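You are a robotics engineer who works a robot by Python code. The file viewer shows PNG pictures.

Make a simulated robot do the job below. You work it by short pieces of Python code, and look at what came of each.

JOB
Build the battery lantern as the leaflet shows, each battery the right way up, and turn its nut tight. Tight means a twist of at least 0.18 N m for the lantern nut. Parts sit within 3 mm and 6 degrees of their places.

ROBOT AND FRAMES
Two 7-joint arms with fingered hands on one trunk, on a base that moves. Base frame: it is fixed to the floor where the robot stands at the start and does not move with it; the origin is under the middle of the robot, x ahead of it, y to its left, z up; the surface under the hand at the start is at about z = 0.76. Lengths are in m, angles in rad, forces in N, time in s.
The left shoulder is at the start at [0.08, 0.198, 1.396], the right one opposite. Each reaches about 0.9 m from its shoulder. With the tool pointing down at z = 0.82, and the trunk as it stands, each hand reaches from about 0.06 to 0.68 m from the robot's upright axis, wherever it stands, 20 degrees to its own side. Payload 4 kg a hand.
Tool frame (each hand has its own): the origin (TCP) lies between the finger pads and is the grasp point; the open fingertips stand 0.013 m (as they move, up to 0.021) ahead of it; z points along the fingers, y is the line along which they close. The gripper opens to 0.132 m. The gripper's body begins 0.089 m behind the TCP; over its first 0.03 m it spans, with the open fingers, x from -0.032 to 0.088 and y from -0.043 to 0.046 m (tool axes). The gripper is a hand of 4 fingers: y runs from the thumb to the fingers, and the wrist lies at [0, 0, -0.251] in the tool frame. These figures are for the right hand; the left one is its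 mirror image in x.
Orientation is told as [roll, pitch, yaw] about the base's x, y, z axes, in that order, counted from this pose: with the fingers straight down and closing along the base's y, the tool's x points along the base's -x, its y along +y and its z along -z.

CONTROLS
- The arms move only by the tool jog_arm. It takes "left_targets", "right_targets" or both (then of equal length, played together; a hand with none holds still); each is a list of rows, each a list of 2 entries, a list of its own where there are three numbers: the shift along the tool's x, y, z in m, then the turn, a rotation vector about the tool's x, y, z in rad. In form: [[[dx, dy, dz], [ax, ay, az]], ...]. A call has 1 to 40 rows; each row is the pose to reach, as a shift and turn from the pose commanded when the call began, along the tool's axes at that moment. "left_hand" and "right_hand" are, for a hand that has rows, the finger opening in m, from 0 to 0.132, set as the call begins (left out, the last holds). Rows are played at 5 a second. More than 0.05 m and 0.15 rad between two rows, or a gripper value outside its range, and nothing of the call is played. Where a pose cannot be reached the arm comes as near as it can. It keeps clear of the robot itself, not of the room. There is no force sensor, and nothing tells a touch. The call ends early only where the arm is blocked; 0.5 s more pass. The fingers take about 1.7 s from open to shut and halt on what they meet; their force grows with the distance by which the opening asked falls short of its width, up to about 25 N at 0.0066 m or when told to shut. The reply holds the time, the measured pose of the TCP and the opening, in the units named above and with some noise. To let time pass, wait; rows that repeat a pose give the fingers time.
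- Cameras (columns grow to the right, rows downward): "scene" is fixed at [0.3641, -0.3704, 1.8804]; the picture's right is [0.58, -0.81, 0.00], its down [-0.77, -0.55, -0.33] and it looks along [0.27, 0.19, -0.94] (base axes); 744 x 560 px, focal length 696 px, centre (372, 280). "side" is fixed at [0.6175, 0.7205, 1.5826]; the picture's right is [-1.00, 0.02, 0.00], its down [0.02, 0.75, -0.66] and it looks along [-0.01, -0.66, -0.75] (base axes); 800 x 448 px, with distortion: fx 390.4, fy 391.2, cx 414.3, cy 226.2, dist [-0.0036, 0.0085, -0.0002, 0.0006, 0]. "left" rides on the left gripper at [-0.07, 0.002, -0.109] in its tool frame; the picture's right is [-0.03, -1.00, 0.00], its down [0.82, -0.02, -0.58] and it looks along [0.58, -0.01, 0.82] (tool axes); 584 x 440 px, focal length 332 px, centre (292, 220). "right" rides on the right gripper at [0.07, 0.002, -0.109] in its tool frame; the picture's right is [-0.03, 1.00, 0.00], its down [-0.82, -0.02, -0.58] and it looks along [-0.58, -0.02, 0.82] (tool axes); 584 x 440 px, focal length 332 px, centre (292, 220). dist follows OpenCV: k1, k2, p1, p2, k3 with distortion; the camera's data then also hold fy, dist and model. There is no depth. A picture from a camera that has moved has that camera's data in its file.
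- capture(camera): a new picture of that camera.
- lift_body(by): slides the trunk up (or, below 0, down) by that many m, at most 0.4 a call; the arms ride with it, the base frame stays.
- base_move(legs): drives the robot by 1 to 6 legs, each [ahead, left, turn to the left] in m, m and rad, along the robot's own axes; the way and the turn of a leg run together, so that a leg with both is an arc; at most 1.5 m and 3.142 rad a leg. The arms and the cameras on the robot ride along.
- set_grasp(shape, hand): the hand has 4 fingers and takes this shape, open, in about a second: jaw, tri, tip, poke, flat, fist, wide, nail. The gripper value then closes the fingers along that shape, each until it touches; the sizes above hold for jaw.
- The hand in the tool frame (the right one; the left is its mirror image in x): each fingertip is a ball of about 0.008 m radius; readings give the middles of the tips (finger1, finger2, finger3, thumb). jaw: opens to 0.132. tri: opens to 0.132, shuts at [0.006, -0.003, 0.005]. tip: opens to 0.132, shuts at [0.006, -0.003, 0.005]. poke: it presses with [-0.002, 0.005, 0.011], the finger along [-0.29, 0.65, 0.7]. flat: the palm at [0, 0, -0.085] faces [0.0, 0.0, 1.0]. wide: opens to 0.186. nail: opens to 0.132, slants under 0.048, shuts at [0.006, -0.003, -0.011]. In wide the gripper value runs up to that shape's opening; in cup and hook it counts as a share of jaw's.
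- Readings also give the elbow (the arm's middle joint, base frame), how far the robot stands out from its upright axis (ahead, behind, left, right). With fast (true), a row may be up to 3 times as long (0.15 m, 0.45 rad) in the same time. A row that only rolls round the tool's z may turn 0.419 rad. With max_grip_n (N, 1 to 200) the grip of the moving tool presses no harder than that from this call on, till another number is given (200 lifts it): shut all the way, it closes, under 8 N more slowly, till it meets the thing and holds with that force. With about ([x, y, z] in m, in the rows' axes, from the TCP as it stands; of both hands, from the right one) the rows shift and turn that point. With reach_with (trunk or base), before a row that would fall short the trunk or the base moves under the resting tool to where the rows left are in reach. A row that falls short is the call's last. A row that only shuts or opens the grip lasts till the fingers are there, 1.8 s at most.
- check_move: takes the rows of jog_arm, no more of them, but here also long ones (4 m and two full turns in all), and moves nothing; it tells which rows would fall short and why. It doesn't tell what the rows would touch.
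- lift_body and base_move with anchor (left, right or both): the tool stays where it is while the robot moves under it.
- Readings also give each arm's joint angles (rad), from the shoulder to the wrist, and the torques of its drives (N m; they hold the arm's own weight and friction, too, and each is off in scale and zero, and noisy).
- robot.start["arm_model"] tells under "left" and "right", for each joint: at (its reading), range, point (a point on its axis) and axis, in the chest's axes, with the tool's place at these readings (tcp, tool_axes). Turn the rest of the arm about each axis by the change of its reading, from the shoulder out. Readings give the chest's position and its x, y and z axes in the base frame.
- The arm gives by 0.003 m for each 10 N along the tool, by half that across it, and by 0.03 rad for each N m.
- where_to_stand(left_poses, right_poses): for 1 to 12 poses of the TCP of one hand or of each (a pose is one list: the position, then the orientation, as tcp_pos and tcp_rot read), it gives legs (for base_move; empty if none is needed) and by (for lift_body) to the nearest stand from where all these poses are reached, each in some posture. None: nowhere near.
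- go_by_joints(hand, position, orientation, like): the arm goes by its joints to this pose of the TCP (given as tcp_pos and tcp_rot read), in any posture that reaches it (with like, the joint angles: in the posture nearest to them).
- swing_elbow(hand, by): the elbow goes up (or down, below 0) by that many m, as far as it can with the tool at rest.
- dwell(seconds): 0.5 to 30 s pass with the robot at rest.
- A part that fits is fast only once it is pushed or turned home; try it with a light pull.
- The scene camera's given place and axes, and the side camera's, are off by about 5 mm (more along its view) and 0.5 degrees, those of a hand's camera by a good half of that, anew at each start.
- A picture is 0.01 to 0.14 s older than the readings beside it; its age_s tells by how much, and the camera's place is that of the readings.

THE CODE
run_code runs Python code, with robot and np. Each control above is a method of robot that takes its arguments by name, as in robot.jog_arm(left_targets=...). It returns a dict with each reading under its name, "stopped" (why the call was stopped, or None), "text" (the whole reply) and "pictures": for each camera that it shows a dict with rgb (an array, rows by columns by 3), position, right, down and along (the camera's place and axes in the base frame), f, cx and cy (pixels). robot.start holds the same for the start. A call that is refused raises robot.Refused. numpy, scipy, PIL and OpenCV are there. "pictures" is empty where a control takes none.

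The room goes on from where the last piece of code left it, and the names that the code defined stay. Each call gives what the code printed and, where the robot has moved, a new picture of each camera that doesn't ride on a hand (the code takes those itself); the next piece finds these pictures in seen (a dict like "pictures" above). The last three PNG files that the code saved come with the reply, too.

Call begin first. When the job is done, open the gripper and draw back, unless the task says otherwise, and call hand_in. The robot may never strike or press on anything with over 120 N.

Request:
begin()

```text
The code runs in /workdir/runs/start0.
t: 0.0
left_tcp_pos: [0.5294, 0.018, 0.9769]
left_tcp_rot: [-0.001, 0.001, 0.001]
left_width: 0.1319
left_shape: jaw
left_fingertips: [[-0.0178, 0.0742, 0.0053], [0.0178, 0.0738, 0.0047], [0.0182, -0.0742, 0.0052], [-0.0179, -0.0744, 0.0053]]
left_joint angles: [-0.38, 0.538, -0.063, 1.58, 1.871, 2.834, -2.461]
left_joint torques: [-0.24, 11.75, 8.93, 5.24, 0.01, 0.0, -0.04]
left_elbow: [0.2589, 0.1248, 1.1175]
right_tcp_pos: [0.341, -0.3871, 1.0272]
right_tcp_rot: [0.0, 0.001, 0.001]
right_width: 0.1317
right_shape: jaw
right_fingertips: [[0.018, 0.0739, 0.0055], [-0.0179, 0.0745, 0.0053], [-0.0182, -0.0741, 0.0052], [0.0176, -0.0732, 0.0046]]
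right_joint angles: [0.627, -0.719, 1.485, 1.274, 1.922, 2.782, -0.278]
right_joint torques: [1.39, 4.07, 9.43, 9.18, -0.17, -0.06, -0.08]
right_elbow: [0.106, -0.2169, 1.1713]
trunk travel left (down, up): [-0.805, 0.035]
robot x, y, heading: [-0.0021, -0.0016, -0.001]
stands out: [0.624, 0.275, 0.285, 0.469]
chest position: [0.0034, -0.002, 1.3951]
chest axes: [[1.0, 0.0, -0.0019], [0.0, 1.0, 0.0009], [0.0019, -0.0009, 1.0]]
at 0 s; pictures: scene, side
```

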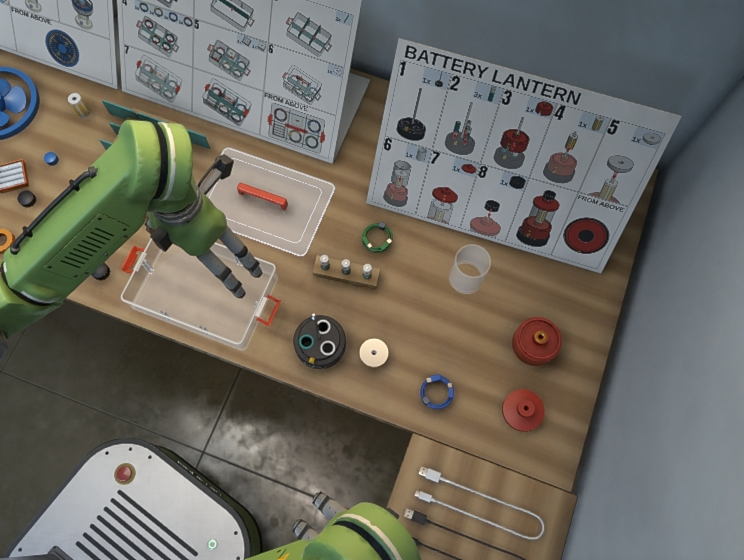

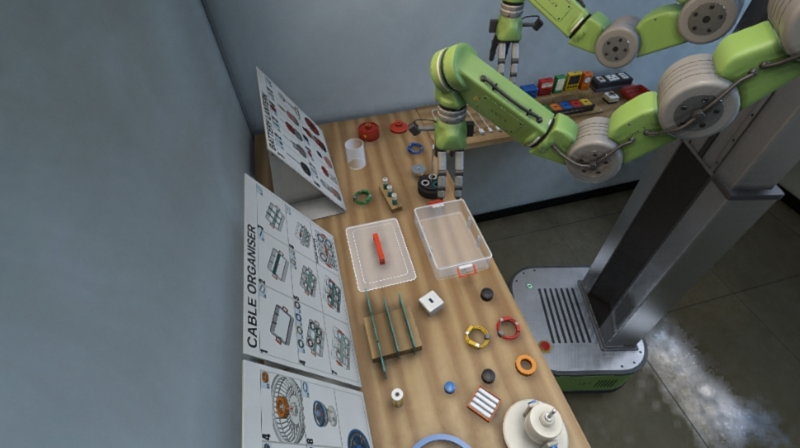

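```python
from PIL import Image
import cv2, json
print(robot.start.keys())
print(robot.start['arm_model'])
P=robot.start['pictures']
def save(a,name,box=None,s=1):
    im=Image.fromarray(np.asarray(a).astype(np.uint8))
    if box: im=im.crop(box)
    if s!=1: im=im.resize((int(im.width*s),int(im.height*s)),Image.LANCZOS)
    im.save(name)
sc=P['scene']['rgb']
save(sc,'a.png',(360,30,690,280),4)
save(sc,'b.png',(280,200,590,450),4)
r=robot.capture(camera='right')
print(r.keys())
save(r['pictures']['right']['rgb'],'c.png')
print({k:v for k,v in r['pictures']['right'].items() if k!='rgb'})
```

```text
dict_keys(['stopped', 'text', 't', 'left_tcp_pos', 'left_tcp_rot', 'left_width', 'left_shape', 'left_fingertips', 'left_joint angles', 'left_joint torques', 'left_elbow', 'right_tcp_pos', 'right_tcp_rot', 'right_width', 'right_shape', 'right_fingertips', 'right_joint angles', 'right_joint torques', 'right_elbow', 'trunk travel left (down, up)', 'robot x, y, heading', 'stands out', 'chest position', 'chest axes', 'pictures', 'arm_model'])
{'left': {'at': [-0.38135, 0.53843, -0.06283, 1.57935, 1.87064, 2.83441, -2.46022], 'range': [[-1.8675, 1.8675], [-1.15192, 2.16421], [-0.45379, 1.65806], [0.03491, 2.56563], [-2.86234, 2.86234], [-2.86234, 2.86234], [-3.00197, 3.00197]], 'point': [[0.0771, 0.1988, 0.1002], [0.0773, 0.1987, 0.0001], [0.1575, 0.1666, -0.1439], [0.2589, 0.1259, -0.2765], [0.3546, 0.0875, -0.2627], [0.5249, 0.0193, -0.1657], [0.5251, 0.0192, -0.2357]], 'axis': [[-0.0019, 0.0009, 1.0], [-0.3721, -0.9282, 0.0001], [-0.3721, -0.9282, 0.0001], [-0.3721, -0.9282, 0.0001], [-0.8206, 0.329, -0.4673], [-0.6741, 0.5459, 0.4976], [-0.003, 0.001, 1.0]], 'slides': [False, False, False, False, False, False, False], 'tcp': [0.5256, 0.019, -0.4171], 'tool_axes': [[-1.0, 0.0, -0.003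], [0.0, 1.0, -0.001], [0.003, -0.001, -1.0]]}, 'right': {'at': [0.6271, -0.7182, 1.48562, 1.27339, 1.92073, 2.78171, -0.27733], 'range': [[-1.8675, 1.8675], [-1.15192, 2.16421], [-0.45379, 1.65806], [0.03491, 2.56563], [-2.86234, 2.86234], [-2.86234, 2.86234], [-3.00197, 3.00197]], 'point': [[0.0771, -0.1962, 0.1005], [0.0773, -0.1963, 0.0005], [-0.0119, -0.1316, -0.1262], [0.1037, -0.2153, -0.2218], [0.1873, -0.2759, -0.2095], [0.3369, -0.3844, -0.1151], [0.3372, -0.3845, -0.1851]], 'axis': [[0.0019, -0.0009, -1.0], [-0.5868, -0.8097, -0.0004], [-0.5868, -0.8097, -0.0004], [-0.5868, -0.8097, -0.0004], [0.721, -0.5228, 0.4547], [0.8346, -0.2379, -0.4969], [0.0037, -0.0008, -1.0]], 'slides': [False, False, False, False, False, False, False], 'tcp': [0.3379, -0.3846, -0.3665], 'tool_axes': [[-1.0, 0.0005, -0.0037], [0.0005, 1.0, -0.0008], [0.0037, -0.0008, -1.0]]}}
dict_keys(['stopped', 'text', 'taken', 'pictures'])
{'position': array([ 0.271 , -0.3845,  1.1358]), 'right': array([2.690e-02, 9.997e-01, 7.000e-04]), 'down': array([ 0.8166, -0.0224,  0.5767]), 'along': array([ 0.5765, -0.0149, -0.817 ]), 'f': 332.5, 'cx': 292.0, 'cy': 220.0, 'age_s': 0.127}
at 0 s; pictures: a.png, b.png, c.png
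```

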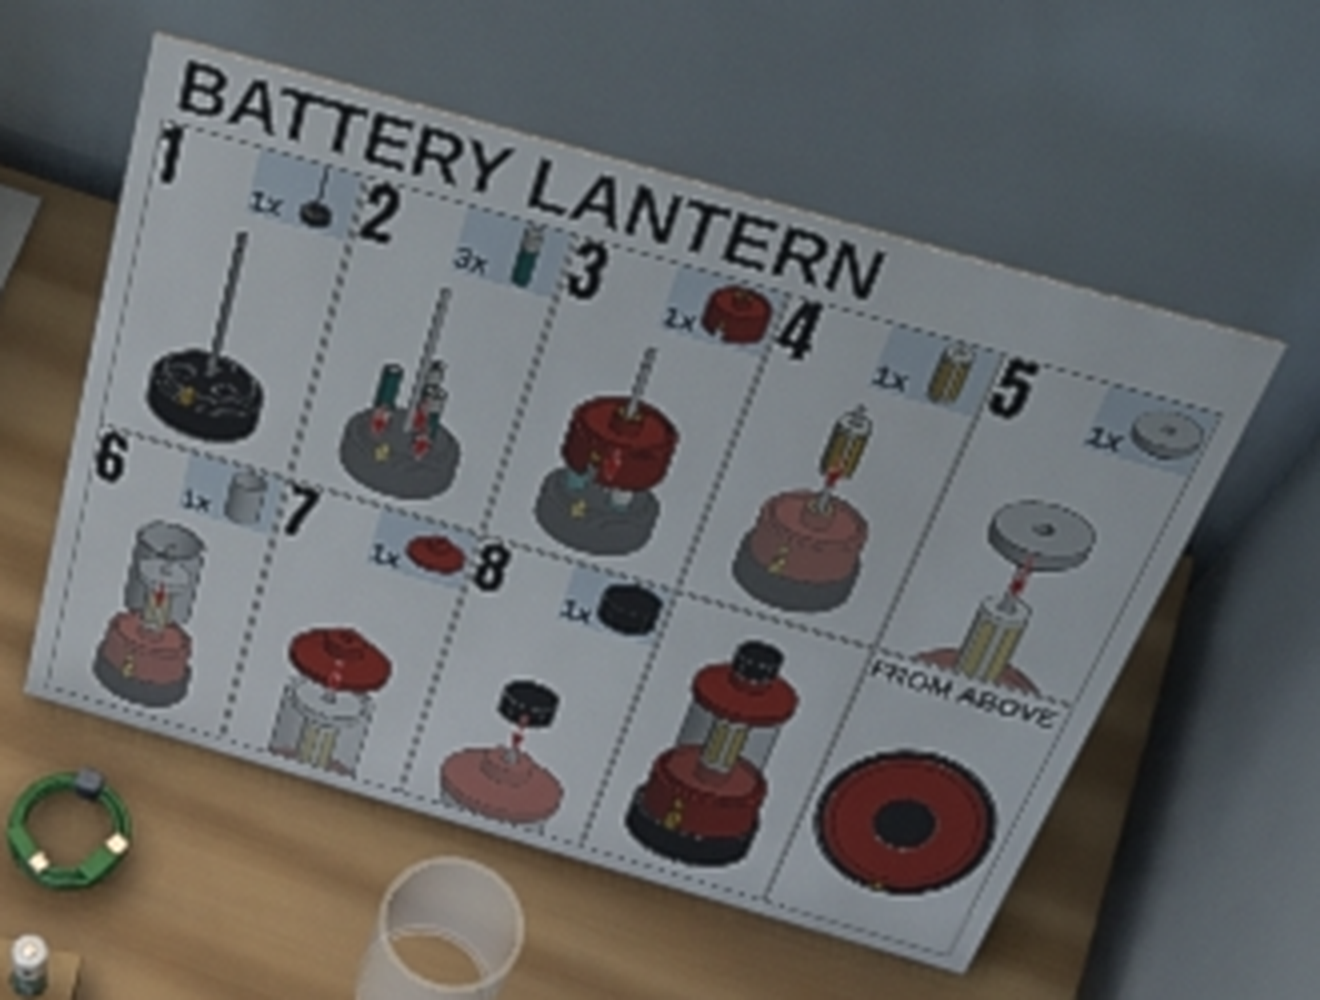

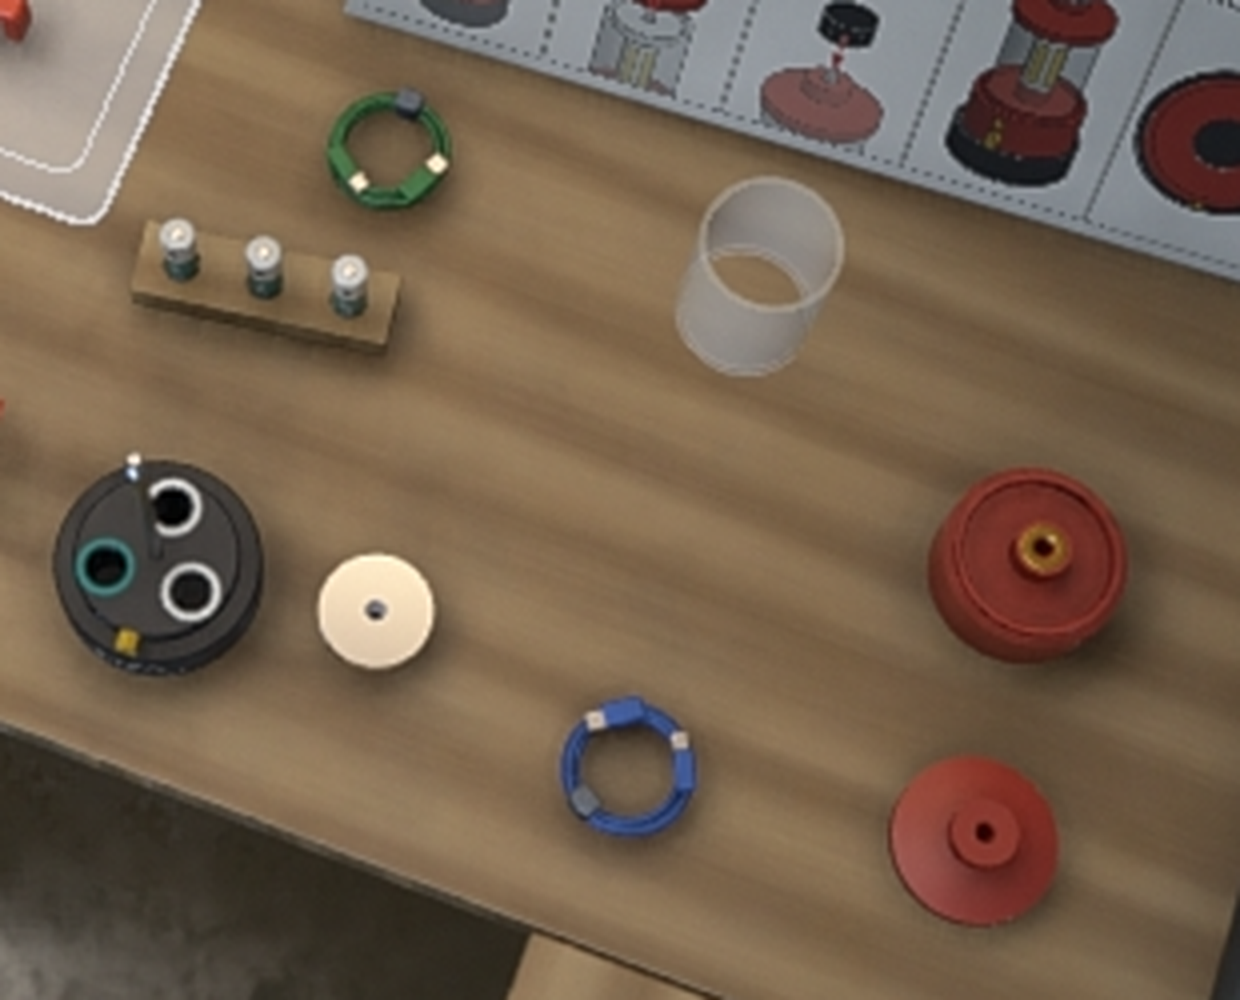

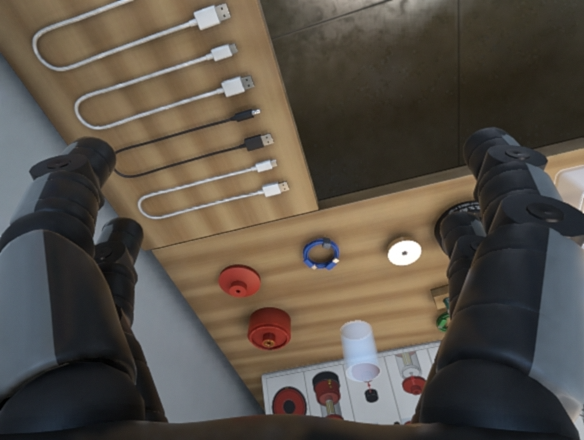

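```python
from scipy.spatial.transform import Rotation as Rot
np.set_printoptions(precision=4,suppress=True)
R0=np.diag([-1.,1,-1])
def Rof(rpy): return Rot.from_euler('xyz',rpy).as_matrix()@R0
def rpyof(R): return Rot.from_matrix(R@R0.T).as_euler('xyz')
def ray(c,u,v):
    fx=c['f']; fy=c.get('fy',fx)
    if 'dist' in c and c['dist'] is not None:
        K=np.array([[fx,0,c['cx']],[0,fy,c['cy']],[0,0,1]])
        x,y=cv2.undistortPoints(np.array([[[u,v]]],float),K,np.array(c['dist'],float))[0,0]
    else:
        x=(u-c['cx'])/fx;y=(v-c['cy'])/fy
    d=np.array(c['along'])+x*np.array(c['right'])+y*np.array(c['down'])
    return np.array(c['position'],float),d/np.linalg.norm(d)
def onz(c,u,v,z):
    o,d=ray(c,u,v); return o+d*(z-o[2])/d[2]
def proj(c,p):
    q=np.array(p,float)-c['position']; z=q@c['along']
    return np.stack([c['cx']+c['f']*(q@c['right'])/z,c['cy']+c.get('fy',c['f'])*(q@c['down'])/z],-1)
def tri(obs):
    A=np.zeros((3,3));b=np.zeros(3);rs=[]
    for c,u,v in obs:
        o,d=ray(c,u,v);M=np.eye(3)-np.outer(d,d);A+=M;b+=M@o;rs.append((o,M))
    p=np.linalg.solve(A,b)
    return p,[round(float(np.linalg.norm(M@(p-o))),4) for o,M in rs]
def cap(cam):
    return robot.capture(camera=cam)['pictures'][cam]
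S=P['scene'];D=P['side']
print({k:v for k,v in S.items() if k!='rgb'},{k:v for k,v in D.items() if k!='rgb'})
for n,(u,v,z) in dict(base=(319,342,.78),disc=(374,352,.77),b1=(324,259,.81),b2=(346,263,.81),b3=(367,268,.81),globe=(467,279,.76),house=(538,340,.79),cap=(524,410,.77),led=(78,103,.78),nutA=(100,271,.77),nutB=(27,199,.77),leafL=(367,203,.76),leafR=(602,273,.76),edge1=(0,307,.76),edge2=(412,433,.76),edge3=(573,492,.76)).items():
    print(n,onz(S,u,v,z))
print(tri([(S,78,98),(D,396,393)]),tri([(S,27,198),(D,488,375)]),tri([(S,540,337),(D,368,123)]),tri([(S,400,39),(D,0,0)]))
save(D['rgb'],'a.png',(330,230,600,448),4)
save(S['rgb'],'b.png',(0,0,300,320),3.5)
save(cap('left')['rgb'],'c.png',s=1.5)
```

```text
{'position': array([ 0.3641, -0.3704,  1.8804]), 'right': array([ 0.5822, -0.8131,  0.    ]), 'down': array([-0.7682, -0.55  , -0.3276]), 'along': array([ 0.2664,  0.1907, -0.9448]), 'f': 696.3, 'cx': 372.0, 'cy': 280.0, 'age_s': 0.105} {'position': array([0.6175, 0.7205, 1.5826]), 'right': array([-0.9998,  0.0213,  0.    ]), 'down': array([ 0.0159,  0.7496, -0.6617]), 'along': array([-0.0141, -0.6616, -0.7498]), 'f': 390.4, 'cx': 414.3, 'cy': 226.2, 'fy': 391.2, 'dist': array([-0.0036,  0.0085, -0.0002,  0.0006,  0.    ]), 'model': 'radial', 'age_s': 0.131}
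base [ 0.5377 -0.1404  0.78  ]
disc [ 0.5781 -0.2212  0.77  ]
b1 [ 0.6497 -0.0689  0.81  ]
b2 [ 0.6651 -0.1025  0.81  ]
b3 [ 0.6781 -0.1356  0.81  ]
globe [ 0.7757 -0.2748  0.76  ]
house [ 0.744 -0.427  0.79 ]
cap [ 0.6401 -0.4692  0.77  ]
led [0.6398 0.4903 0.78  ]
nutA [0.4218 0.2381 0.77  ]
nutB [0.4465 0.4349 0.77  ]
leafL [ 0.7922 -0.053   0.76  ]
leafR [ 0.9192 -0.4565  0.76  ]
edge1 [0.277  0.3361 0.76  ]
edge2 [ 0.5085 -0.3449  0.76  ]
edge3 [ 0.5792 -0.5972  0.76  ]
(array([0.6425, 0.4675, 0.8176]), [0.0045, 0.0045]) (array([0.4536, 0.4247, 0.783 ]), [0.0069, 0.0069]) (array([ 0.7465, -0.4264,  0.8151]), [0.005, 0.005]) (array([1.0198, 0.0388, 1.2504]), [0.2166, 0.2166])
at 0 s; pictures: a.png, b.png, c.png
```

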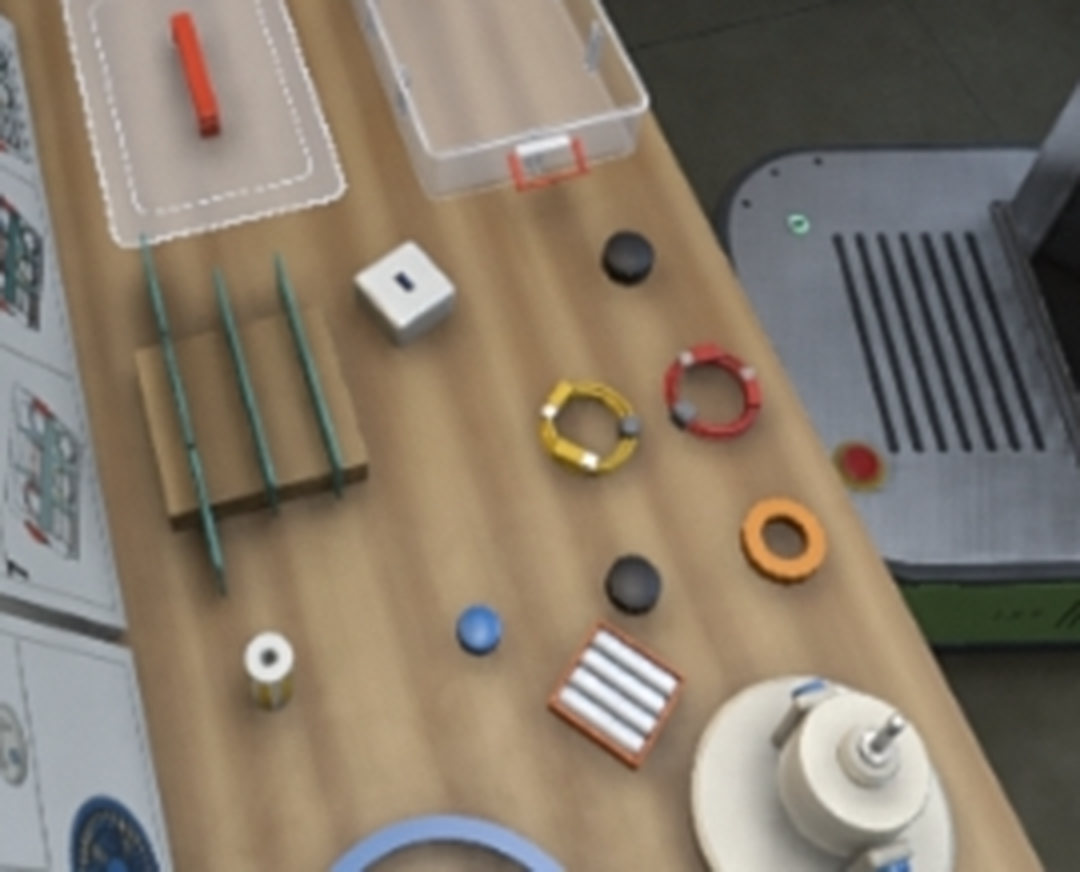

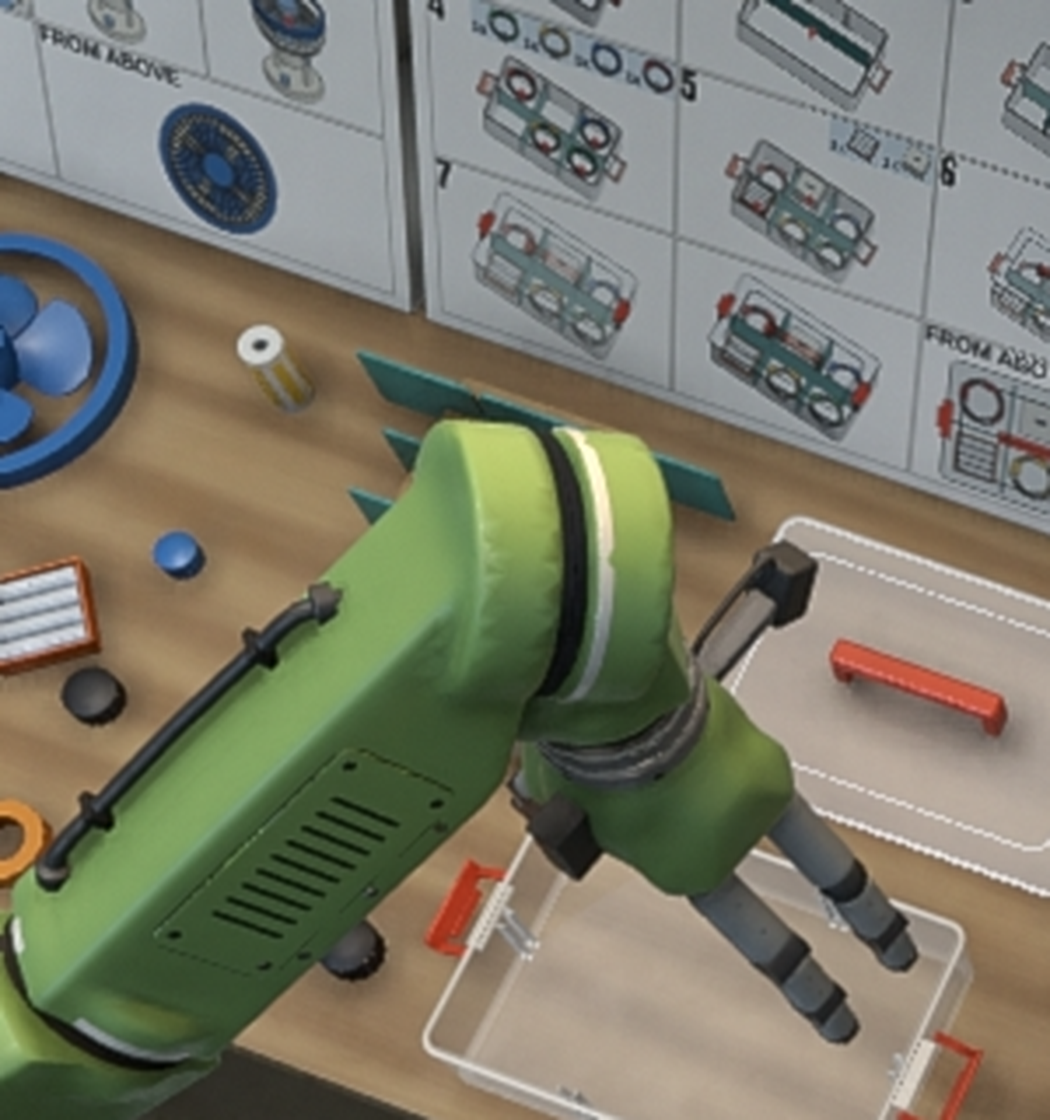

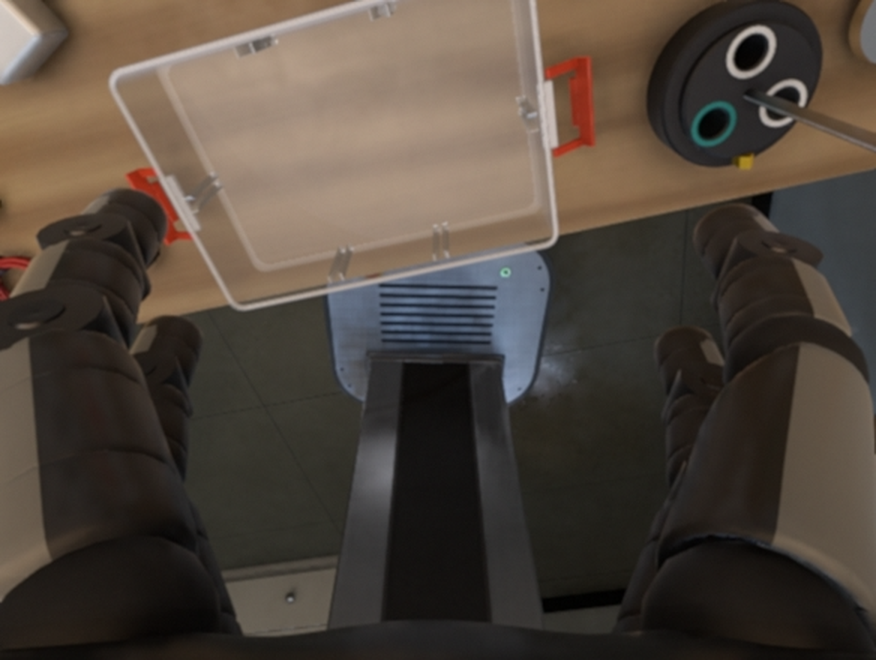

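```python
print(tri([(S,681,117),(D,257,66)]))
CMD={h:[np.array(robot.start[h+'_tcp_pos']),Rof(robot.start[h+'_tcp_rot'])] for h in('left','right')}
CMD['left'][1]=Rof([0,0,0]);CMD['right'][1]=Rof([0,0,0])
LAST={'r':robot.start}
def meas(h,r=None):
    r=r or LAST['r']; return np.array(r[h+'_tcp_pos']),Rof(r[h+'_tcp_rot'])
def rows_for(h,wps,step=0.04,rstep=0.12):
    p0,Rc=CMD[h]; rows=[];poses=[]; p,R=p0,Rc
    for (q,Q) in wps:
        q=p if q is None else np.array(q,float); Q=R if Q is None else Q
        rv=Rot.from_matrix(R.T@Q).as_rotvec()
        n=max(1,int(np.ceil(max(np.linalg.norm(q-p)/step,np.linalg.norm(rv)/rstep)-1e-9)))
        for i in range(1,n+1):
            pi=p+(q-p)*i/n; Ri=R@Rot.from_rotvec(rv*i/n).as_matrix()
            poses.append((pi,Ri))
        p,R=q,Q
    return poses
def torows(h,poses):
    p0,Rc=CMD[h]
    return [[(Rc.T@(p-p0)).tolist(),Rot.from_matrix(Rc.T@R).as_rotvec().tolist()] for p,R in poses]
def status(h,r=None):
    r=r or LAST['r'];p,R=meas(h,r)
    print(h,'t',r['t'],'pos',p,'rot',np.array(r[h+'_tcp_rot']),'w',r[h+'_width'],'err mm',np.round((p-CMD[h][0])*1000,1),'rerr',np.round(Rot.from_matrix(R@CMD[h][1].T).as_rotvec(),3),'stop',r['stopped'])
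def play(h,poses,w=None,quiet=False,**kw):
    for k in range(0,len(poses),40):
        ch=poses[k:k+40]
        a={h+'_targets':torows(h,ch)}
        if w is not None and k==0: a[h+'_hand']=float(w)
        r=robot.jog_arm(**a,**kw); LAST['r']=r
        CMD[h]=[ch[-1][0].copy(),ch[-1][1].copy()]
        if r['stopped']:
            print('STOPPED',r['stopped']); print(r['text']); CMD[h]=list(meas(h,r)); break
    if not quiet: status(h)
    return r
def go(h,p=None,R=None,w=None,step=0.04,rstep=0.12,quiet=False,hold=0,**kw):
    ps=rows_for(h,[(p,R)],step,rstep); ps+=[ps[-1]]*hold
    return play(h,ps,w,quiet,**kw)
def path(h,wps,w=None,step=0.04,rstep=0.12,quiet=False,**kw):
    return play(h,rows_for(h,wps,step,rstep),w,quiet,**kw)
def rel(h,d,**kw): return go(h,CMD[h][0]+np.array(d,float),**kw)
def chk(h,wps):
    ps=[(np.array(p,float),R) for p,R in wps]
    r=robot.check_move(**{h+'_targets':torows(h,ps)}); print(r['text']); return r
chk('left',[([0.5,0.2,1.05],Rof([0,0,0]))])
chk('right',[([0.5,-0.3,1.05],Rof([0,-0.3,0.3])),([0.72,-0.2,1.0],Rof([0,-0.5,0.3]))])
r=go('left',[0.45,0.25,1.05])
print(r['text']); print(r['pictures'].keys())
```

```text
(array([ 1.0591, -0.4111,  1.0271]), [0.0019, 0.0019])
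every row is in reach
left fingertips at the last pose, as now bent (base frame): [[0.517, 0.274, 1.045], [0.481, 0.274, 1.045], [0.481, 0.126, 1.045], [0.517, 0.126, 1.045]]
every row is in reach
right fingertips at the last pose, as now bent (base frame): [[0.685, -0.132, 0.988], [0.715, -0.122, 1.005], [0.759, -0.264, 1.005], [0.729, -0.273, 0.988]]
left t 2.1 pos [0.4488 0.2514 1.0494] rot [-0.004  0.     0.002] w 0.1319 err mm [-1.2  1.4 -0.6] rerr [-0.004 -0.     0.002] stop None
t: 2.1
left_tcp_pos: [0.4488, 0.2514, 1.0494]
left_tcp_rot: [-0.004, 0.0, 0.002]
left_width: 0.1319
left_shape: jaw
left_fingertips: [[-0.0178, 0.0742, 0.0053], [0.0178, 0.0738, 0.0047], [0.0182, -0.0742, 0.0052], [-0.0179, -0.0744, 0.0053]]
left_joint angles: [0.147, -0.456, 1.377, 1.105, 1.96, 2.742, -2.902]
left_joint torques: [-0.63, 6.44, 10.66, 5.13, 0.02, 0.1, 0.0]
left_elbow: [0.1596, 0.2114, 1.1981]
right_tcp_pos: [0.3414, -0.3857, 1.0274]
right_tcp_rot: [-0.001, 0.001, 0.001]
right_width: 0.1317
right_shape: jaw
right_fingertips: [[0.018, 0.0739, 0.0055], [-0.0179, 0.0745, 0.0053], [-0.0182, -0.0741, 0.0052], [0.0176, -0.0732, 0.0046]]
right_joint angles: [0.627, -0.628, 1.281, 1.381, 1.937, 2.763, -0.26]
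right_joint torques: [0.62, 3.59, 9.09, 8.56, -0.17, 0.02, -0.03]
right_elbow: [0.1074, -0.2159, 1.1736]
left joints allow a turn about the tool's z of: [0.175, -5.934]
trunk travel left (down, up): [-0.805, 0.035]
robot x, y, heading: [-0.0021, -0.0016, -0.001]
stands out: [0.543, 0.275, 0.334, 0.468]
chest position: [0.0018, 0.0005, 1.4233]
chest axes: [[1.0, -0.0001, -0.0009], [0.0001, 1.0, -0.0002], [0.0009, 0.0002, 1.0]]
dict_keys([])
at 2 s; pictures: scene, side
```

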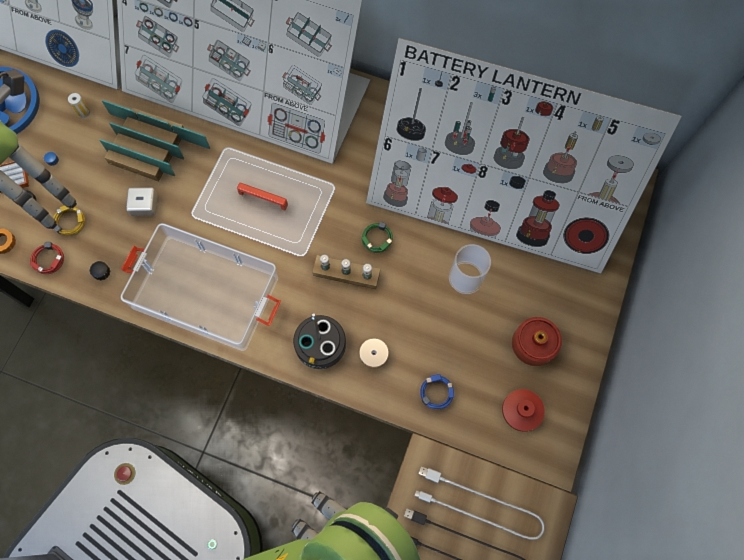

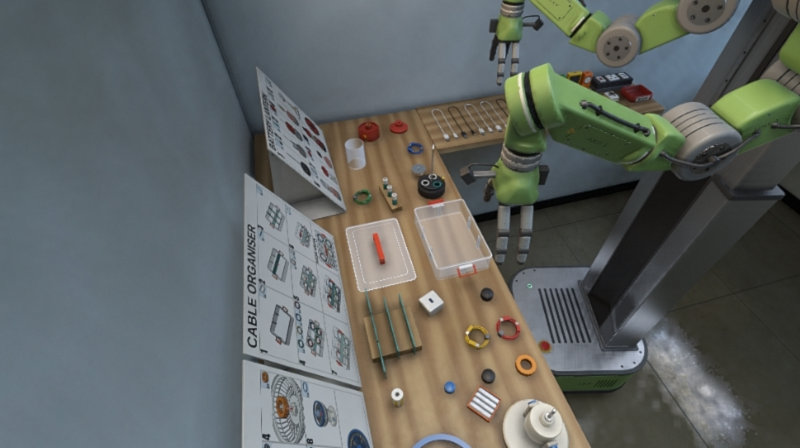

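```python
A=np.array([0.7922,-0.053,0.76]);B=np.array([0.9192,-0.4565,0.76]);C=np.array([1.0591,-0.4111,1.0271])
nL=np.cross(B-A,C-B);nL/=np.linalg.norm(nL); 
if nL[2]<0:nL=-nL
def onplane(c,u,v,p0,n):
    o,d=ray(c,u,v);return o+d*((p0-o)@n)/(d@n)
p2=onplane(S,462,128,A,nL);print(nL,p2)
CAMT={'right':np.array([0.07,0.002,-0.109]),'left':np.array([-0.07,0.002,-0.109])}
R=Rof([0,-0.45,0.3]); al=R@np.array([-0.58,-0.02,0.82])
tp=p2-al*0.25-R@CAMT['right']+np.array([0,0,0.02]);print(tp,(tp-A)@nL)
chk('right',[([0.55,-0.3,1.06],R),(tp,R)])
```

```text
[-0.8356 -0.263   0.4824] [ 0.9191 -0.1463  0.9289]
[ 0.8138 -0.1757  1.0027] 0.13132910257382047
right hand would fall short: row 2 (row 2: joint 5 at its end (1 is at the shoulder); short by 0.043 m and 0.0 rad; the last pose is in reach with the trunk moved by -0.05 m; with reach_with the robot looks for a place from which the rows are in reach)
right fingertips at the last pose, as now bent (base frame): [[0.778, -0.108, 0.991], [0.809, -0.098, 1.007], [0.853, -0.24, 1.007], [0.822, -0.249, 0.991]]
at 2 s; pictures: scene, side
```

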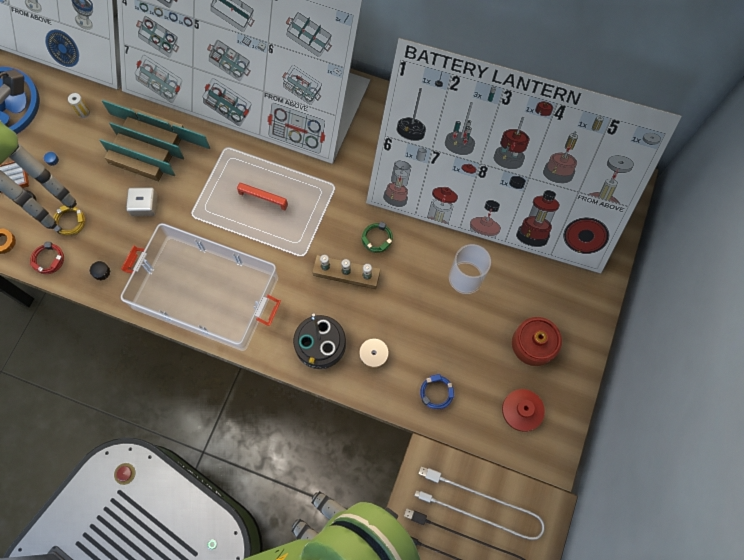

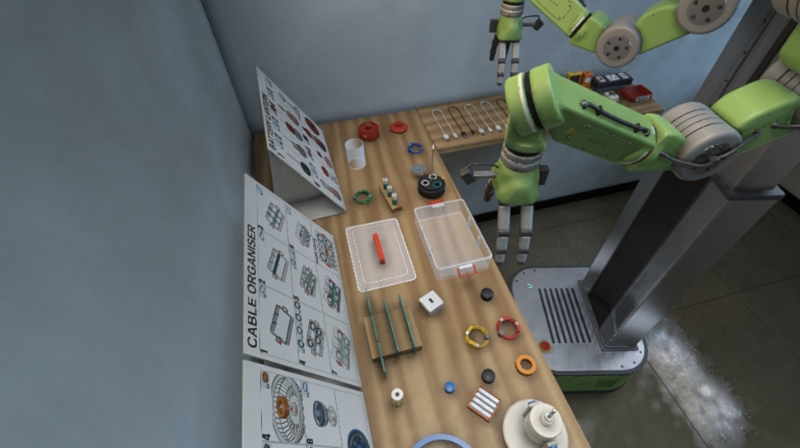

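```python
R=Rof([0,-0.7,0.3]); al=R@np.array([-0.58,-0.02,0.82])
tp=np.array([0.80,-0.18,0.975]);print(tp,(tp-A)@nL)
r=chk('right',[([0.55,-0.3,1.06],Rof([0,-0.4,0.3])),([0.72,-0.22,1.02],R),(tp,R)])
if 'every row' in r['text']:
    path('right',[([0.55,-0.3,1.06],Rof([0,-0.4,0.3])),([0.72,-0.22,1.02],R),(tp,R)])
    c=cap('right'); save(c['rgb'][::-1,::-1],'a.png',s=2.2)
```

```text
[ 0.8   -0.18   0.975] 0.13058781623457724
right hand would fall short: row 2, 3 (row 2: joint 5 at its end (1 is at the shoulder); short by 0.054 m and 0.087 rad; another posture of the arm reaches the last pose; with reach_with the robot looks for a place from which the rows are in reach)
right fingertips at the last pose, as now bent (base frame): [[0.768, -0.111, 0.96], [0.794, -0.103, 0.984], [0.838, -0.244, 0.984], [0.812, -0.252, 0.96]]
at 2 s; pictures: scene, side
```

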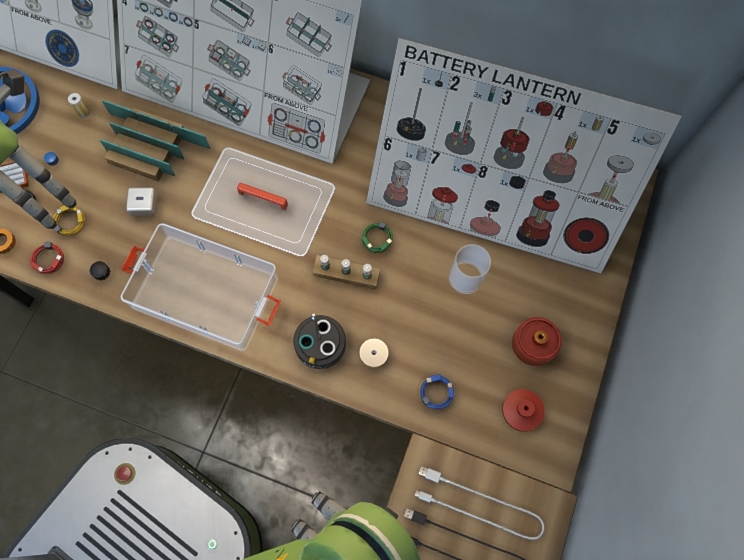

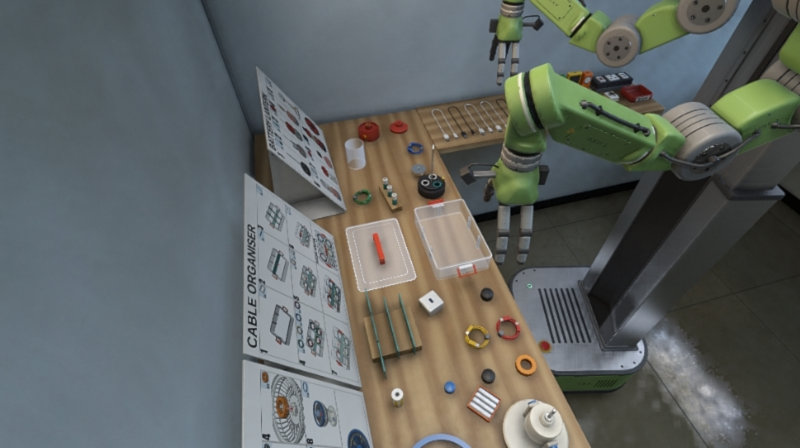

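```python
from scipy.optimize import least_squares
AM=robot.start['arm_model']
def fk(h,q,full=False):
    m=AM[h];R=np.eye(3);t=np.zeros(3);pts=[]
    for i in range(7):
        a=np.array(m['axis'][i]);a=a/np.linalg.norm(a);p=np.array(m['point'][i])
        pts.append(R@p+t)
        Ri=Rot.from_rotvec(a*(q[i]-m['at'][i])).as_matrix()
        t=t+R@(p-Ri@p);R=R@Ri
    T=np.array(m['tool_axes']).T
    if full: return R@np.array(m['tcp'])+t,R@T,pts
    return R@np.array(m['tcp'])+t,R@T
def chest(r=None):
    r=r or LAST['r'];return np.array(r['chest position']),np.array(r['chest axes']).T
for h in('left','right'):
    p,R=fk(h,LAST['r'][h+'_joint angles']);cp,cR=chest();print(cp+cR@p,rpyof(cR@R))
def ik(h,p,R,q0,cp=None,cR=None,wreg=0.003):
    if cp is None: cp,cR=chest()
    if cR is None: cR=np.eye(3)
    pl=cR.T@(np.array(p)-cp);Rl=cR.T@R;rg=np.array(AM[h]['range']);q0=np.clip(q0,rg[:,0]+1e-3,rg[:,1]-1e-3)
    def f(q):
        a,B=fk(h,q);return np.r_[a-pl,0.3*Rot.from_matrix(B@Rl.T).as_rotvec(),wreg*(q-q0)]
    s=least_squares(f,q0,bounds=(rg[:,0],rg[:,1]),max_nfev=60)
    return s.x,np.linalg.norm(s.fun[:6])
for pit,yaw,tp in[(-0.3,0.3,[0.75,-0.19,0.99]),(-0.45,0.0,[0.79,-0.19,0.99]),(-0.45,0.3,[0.77,-0.19,0.99]),(-0.2,0.3,[0.76,-0.19,0.98])]:
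    R=Rof([0,pit,yaw]); print(ik('right',tp,R,LAST['r']['right_joint angles']))
    chk('right',[([0.55,-0.3,1.06],Rof([0,-0.1,0.1])),(tp,R)])
```

```text
[0.4468 0.2522 1.0504] [-0.0052 -0.0006 -0.0002]
[ 0.3396 -0.3846  1.0295] [-0.0008 -0.0015 -0.0012]
(array([0.0265, 0.8921, 0.1563, 0.5218, 2.7935, 1.5307, 0.7819]), np.float64(0.00048438594663660726))
every row is in reach
right fingertips at the last pose, as now bent (base frame): [[0.713, -0.123, 0.981], [0.746, -0.112, 0.991], [0.79, -0.254, 0.991], [0.757, -0.264, 0.981]]
(array([-0.01  ,  0.9413,  0.0824,  0.493 ,  2.7898,  1.2552,  1.2336]), np.float64(0.0006192552503644484))
every row is in reach
right fingertips at the last pose, as now bent (base frame): [[0.776, -0.115, 0.979], [0.808, -0.115, 0.994], [0.808, -0.263, 0.994], [0.776, -0.263, 0.979]]
(array([ 0.0388,  0.9197, -0.1381,  0.873 ,  2.8623,  1.4612,  0.7947]), np.float64(0.004640489474137823))
right hand would fall short: row 2 (row 2: joint 5 at its end (1 is at the shoulder); short by 0.007 m and 0.017 rad; another posture of the arm reaches the last pose; with reach_with the robot looks for a place from which the rows are in reach)
right fingertips at the last pose, as now bent (base frame): [[0.735, -0.122, 0.979], [0.766, -0.112, 0.994], [0.809, -0.254, 0.994], [0.778, -0.263, 0.979]]
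(array([ 0.0135,  1.245 , -0.192 ,  0.3363,  2.8135,  1.3889,  0.8442]), np.float64(0.013241483044500664))
right hand would fall short: row 2 (row 2: the arm is stretched; short by 0.019 m and 0.017 rad; the last pose is in reach with the trunk moved by -0.05 m; with reach_with the robot looks for a place from which the rows are in reach)
right fingertips at the last pose, as now bent (base frame): [[0.722, -0.123, 0.972], [0.756, -0.112, 0.98], [0.8, -0.254, 0.98], [0.766, -0.264, 0.972]]
at 2 s; pictures: scene, side
```

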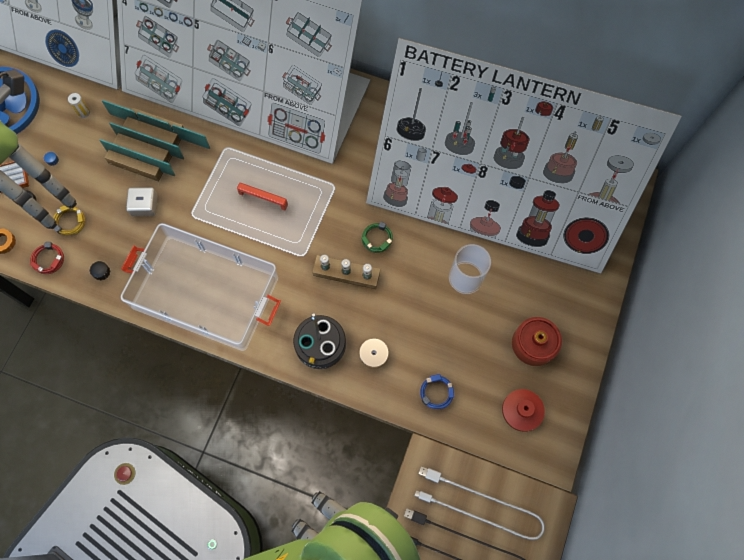

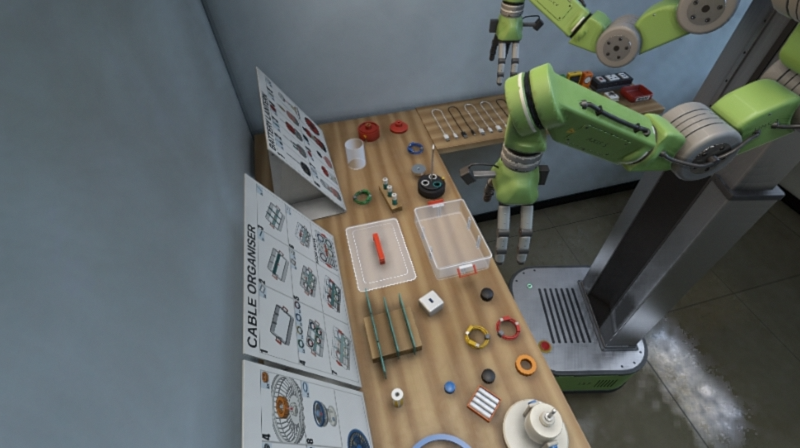

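```python
path('right',[([0.55,-0.3,1.06],Rof([0,-0.1,0.1])),([0.79,-0.19,0.99],Rof([0,-0.45,0.0]))])
c=cap('right'); save(c['rgb'][::-1,::-1],'a.png',s=2.4)
print(LAST['r']['text'])
```

```text
right t 5.9 pos [ 0.791  -0.1894  0.9906] rot [-0.002 -0.447  0.005] w 0.1317 err mm [1.  0.6 0.6] rerr [-0.002  0.003  0.004] stop None
t: 5.9
left_tcp_pos: [0.4485, 0.2516, 1.048]
left_tcp_rot: [0.0, 0.002, 0.001]
left_width: 0.1319
left_shape: jaw
left_fingertips: [[-0.0178, 0.0742, 0.0053], [0.0178, 0.0738, 0.0047], [0.0182, -0.0742, 0.0052], [-0.0179, -0.0744, 0.0053]]
left_joint angles: [0.143, -0.464, 1.381, 1.112, 1.955, 2.742, -2.901]
left_joint torques: [-0.16, 5.84, 10.7, 5.48, 0.03, 0.01, -0.04]
left_elbow: [0.157, 0.2121, 1.1977]
right_tcp_pos: [0.791, -0.1894, 0.9906]
right_tcp_rot: [-0.002, -0.447, 0.005]
right_width: 0.1317
right_shape: jaw
right_fingertips: [[0.018, 0.0739, 0.0055], [-0.0179, 0.0745, 0.0053], [-0.0182, -0.0741, 0.0052], [0.0176, -0.0732, 0.0046]]
right_joint angles: [-0.01, 0.955, -0.026, 0.648, 2.765, 1.33, 1.206]
right_joint torques: [1.55, 14.84, 10.07, 10.05, -0.17, -0.51, -0.07]
right_elbow: [0.372, -0.1948, 1.256]
right joints allow a turn about the tool's z of: [1.745, -4.189]
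trunk travel left (down, up): [-0.832, 0.008]
robot x, y, heading: [-0.0021, -0.0016, -0.001]
stands out: [0.821, 0.275, 0.334, 0.275]
chest position: [0.0041, -0.0006, 1.4229]
chest axes: [[1.0, 0.0, -0.003], [0.0, 1.0, -0.0002], [0.003, 0.0002, 1.0]]
at 6 s; pictures: scene, side, a.png
```

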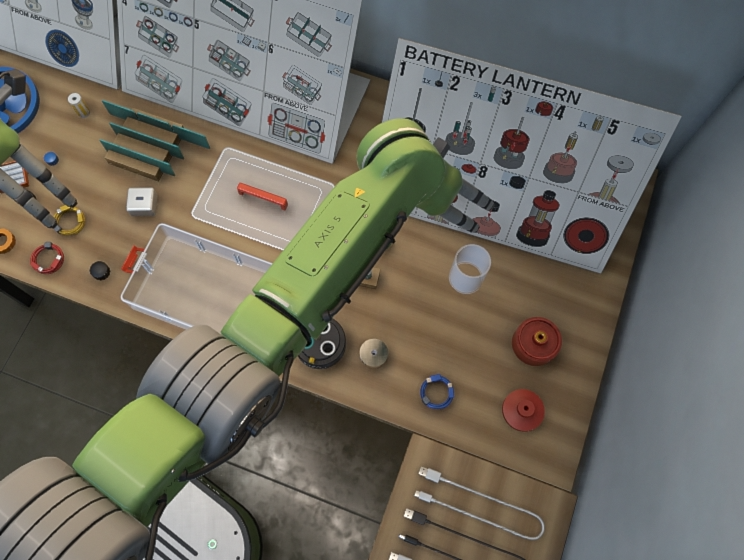

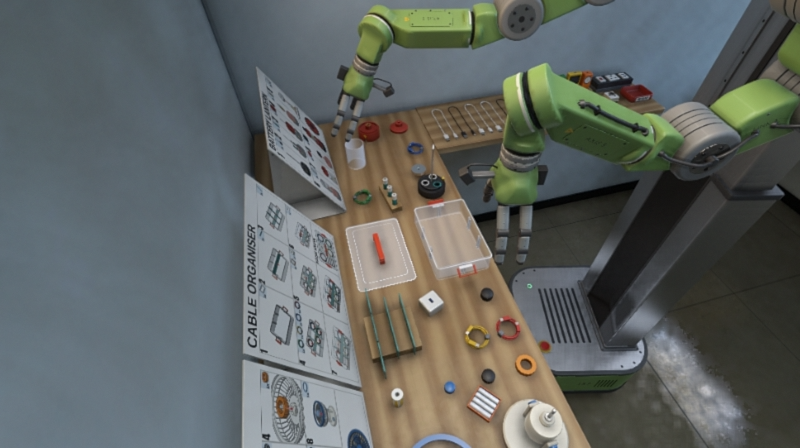

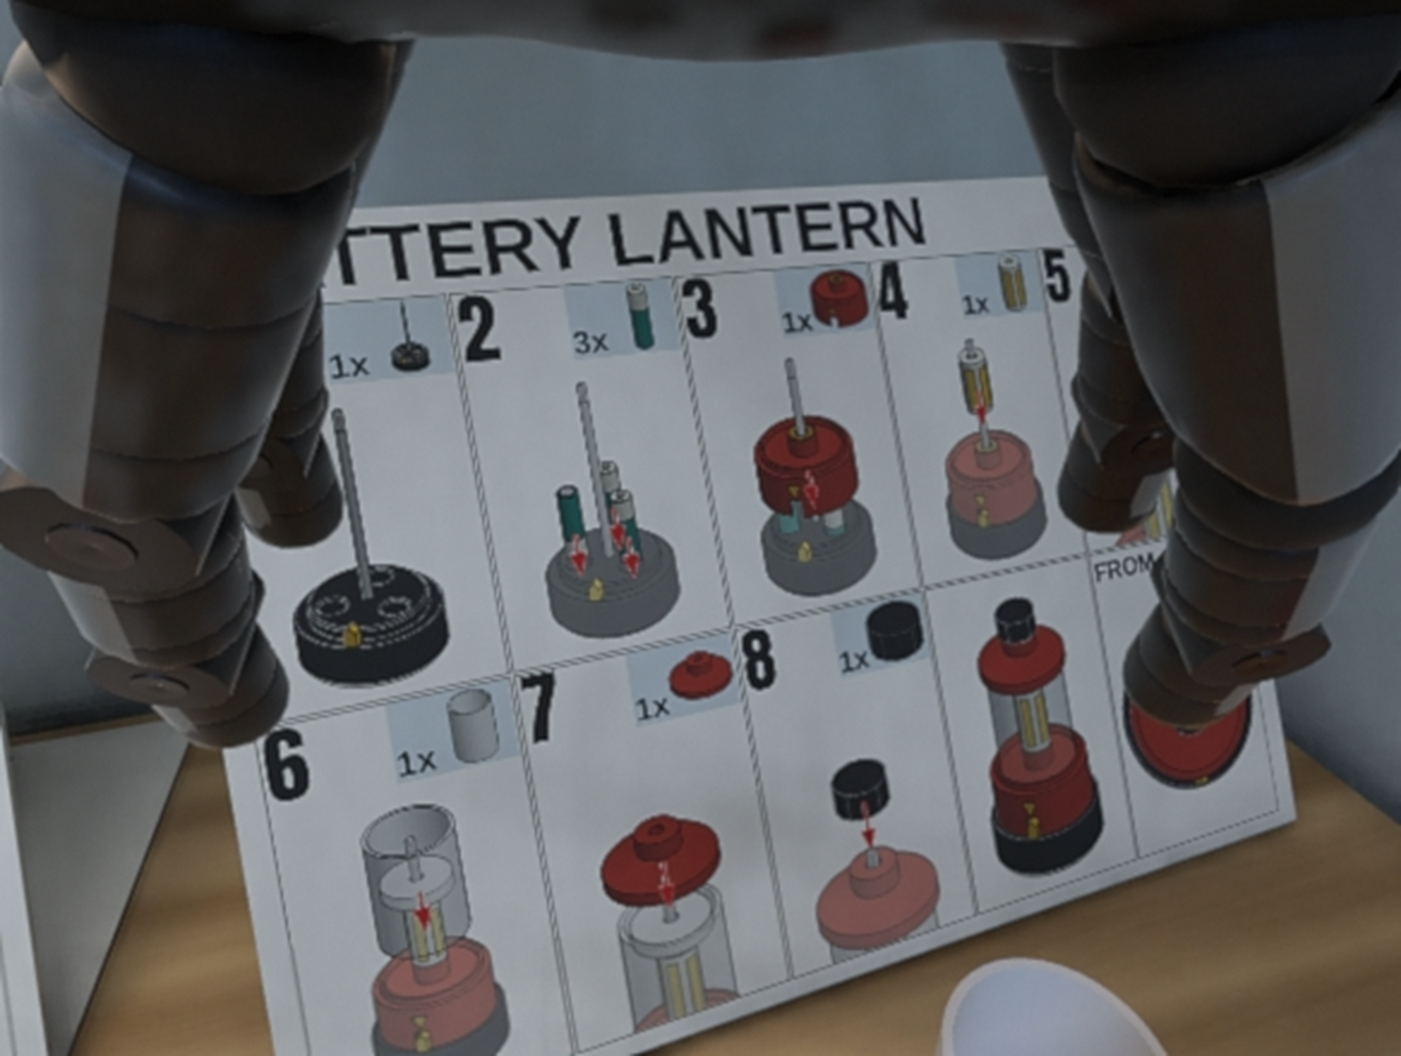

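```python
def capn(cam,n=4):
    cs=[cap(cam) for i in range(n)];c=dict(cs[-1])
    c['rgb']=np.mean([x['rgb'].astype(float) for x in cs],0)
    if cam in('left','right'):
        for k in('position','right','down','along'): c[k]=np.mean([x[k] for x in cs],0)
    return c
def gam(a,g=0.7): return (255*(np.clip(a,0,255)/255.)**g)
c=capn('right'); im=gam(c['rgb'][::-1,::-1],0.75)
save(im,'a.png',(180,100,450,290),5)
go('right',[0.80,-0.31,0.99],Rof([0,-0.45,0.0]))
c=capn('right'); im=gam(c['rgb'][::-1,::-1],0.75)
save(im,'b.png',(120,80,480,440),3.5)
```

```text
right t 7.2 pos [ 0.7962 -0.2711  0.9919] rot [-0.002 -0.447  0.006] w 0.1317 err mm [-3.8 38.9  1.9] rerr [-0.002  0.003  0.005] stop None
at 7 s; pictures: scene, side, a.png, b.png
```

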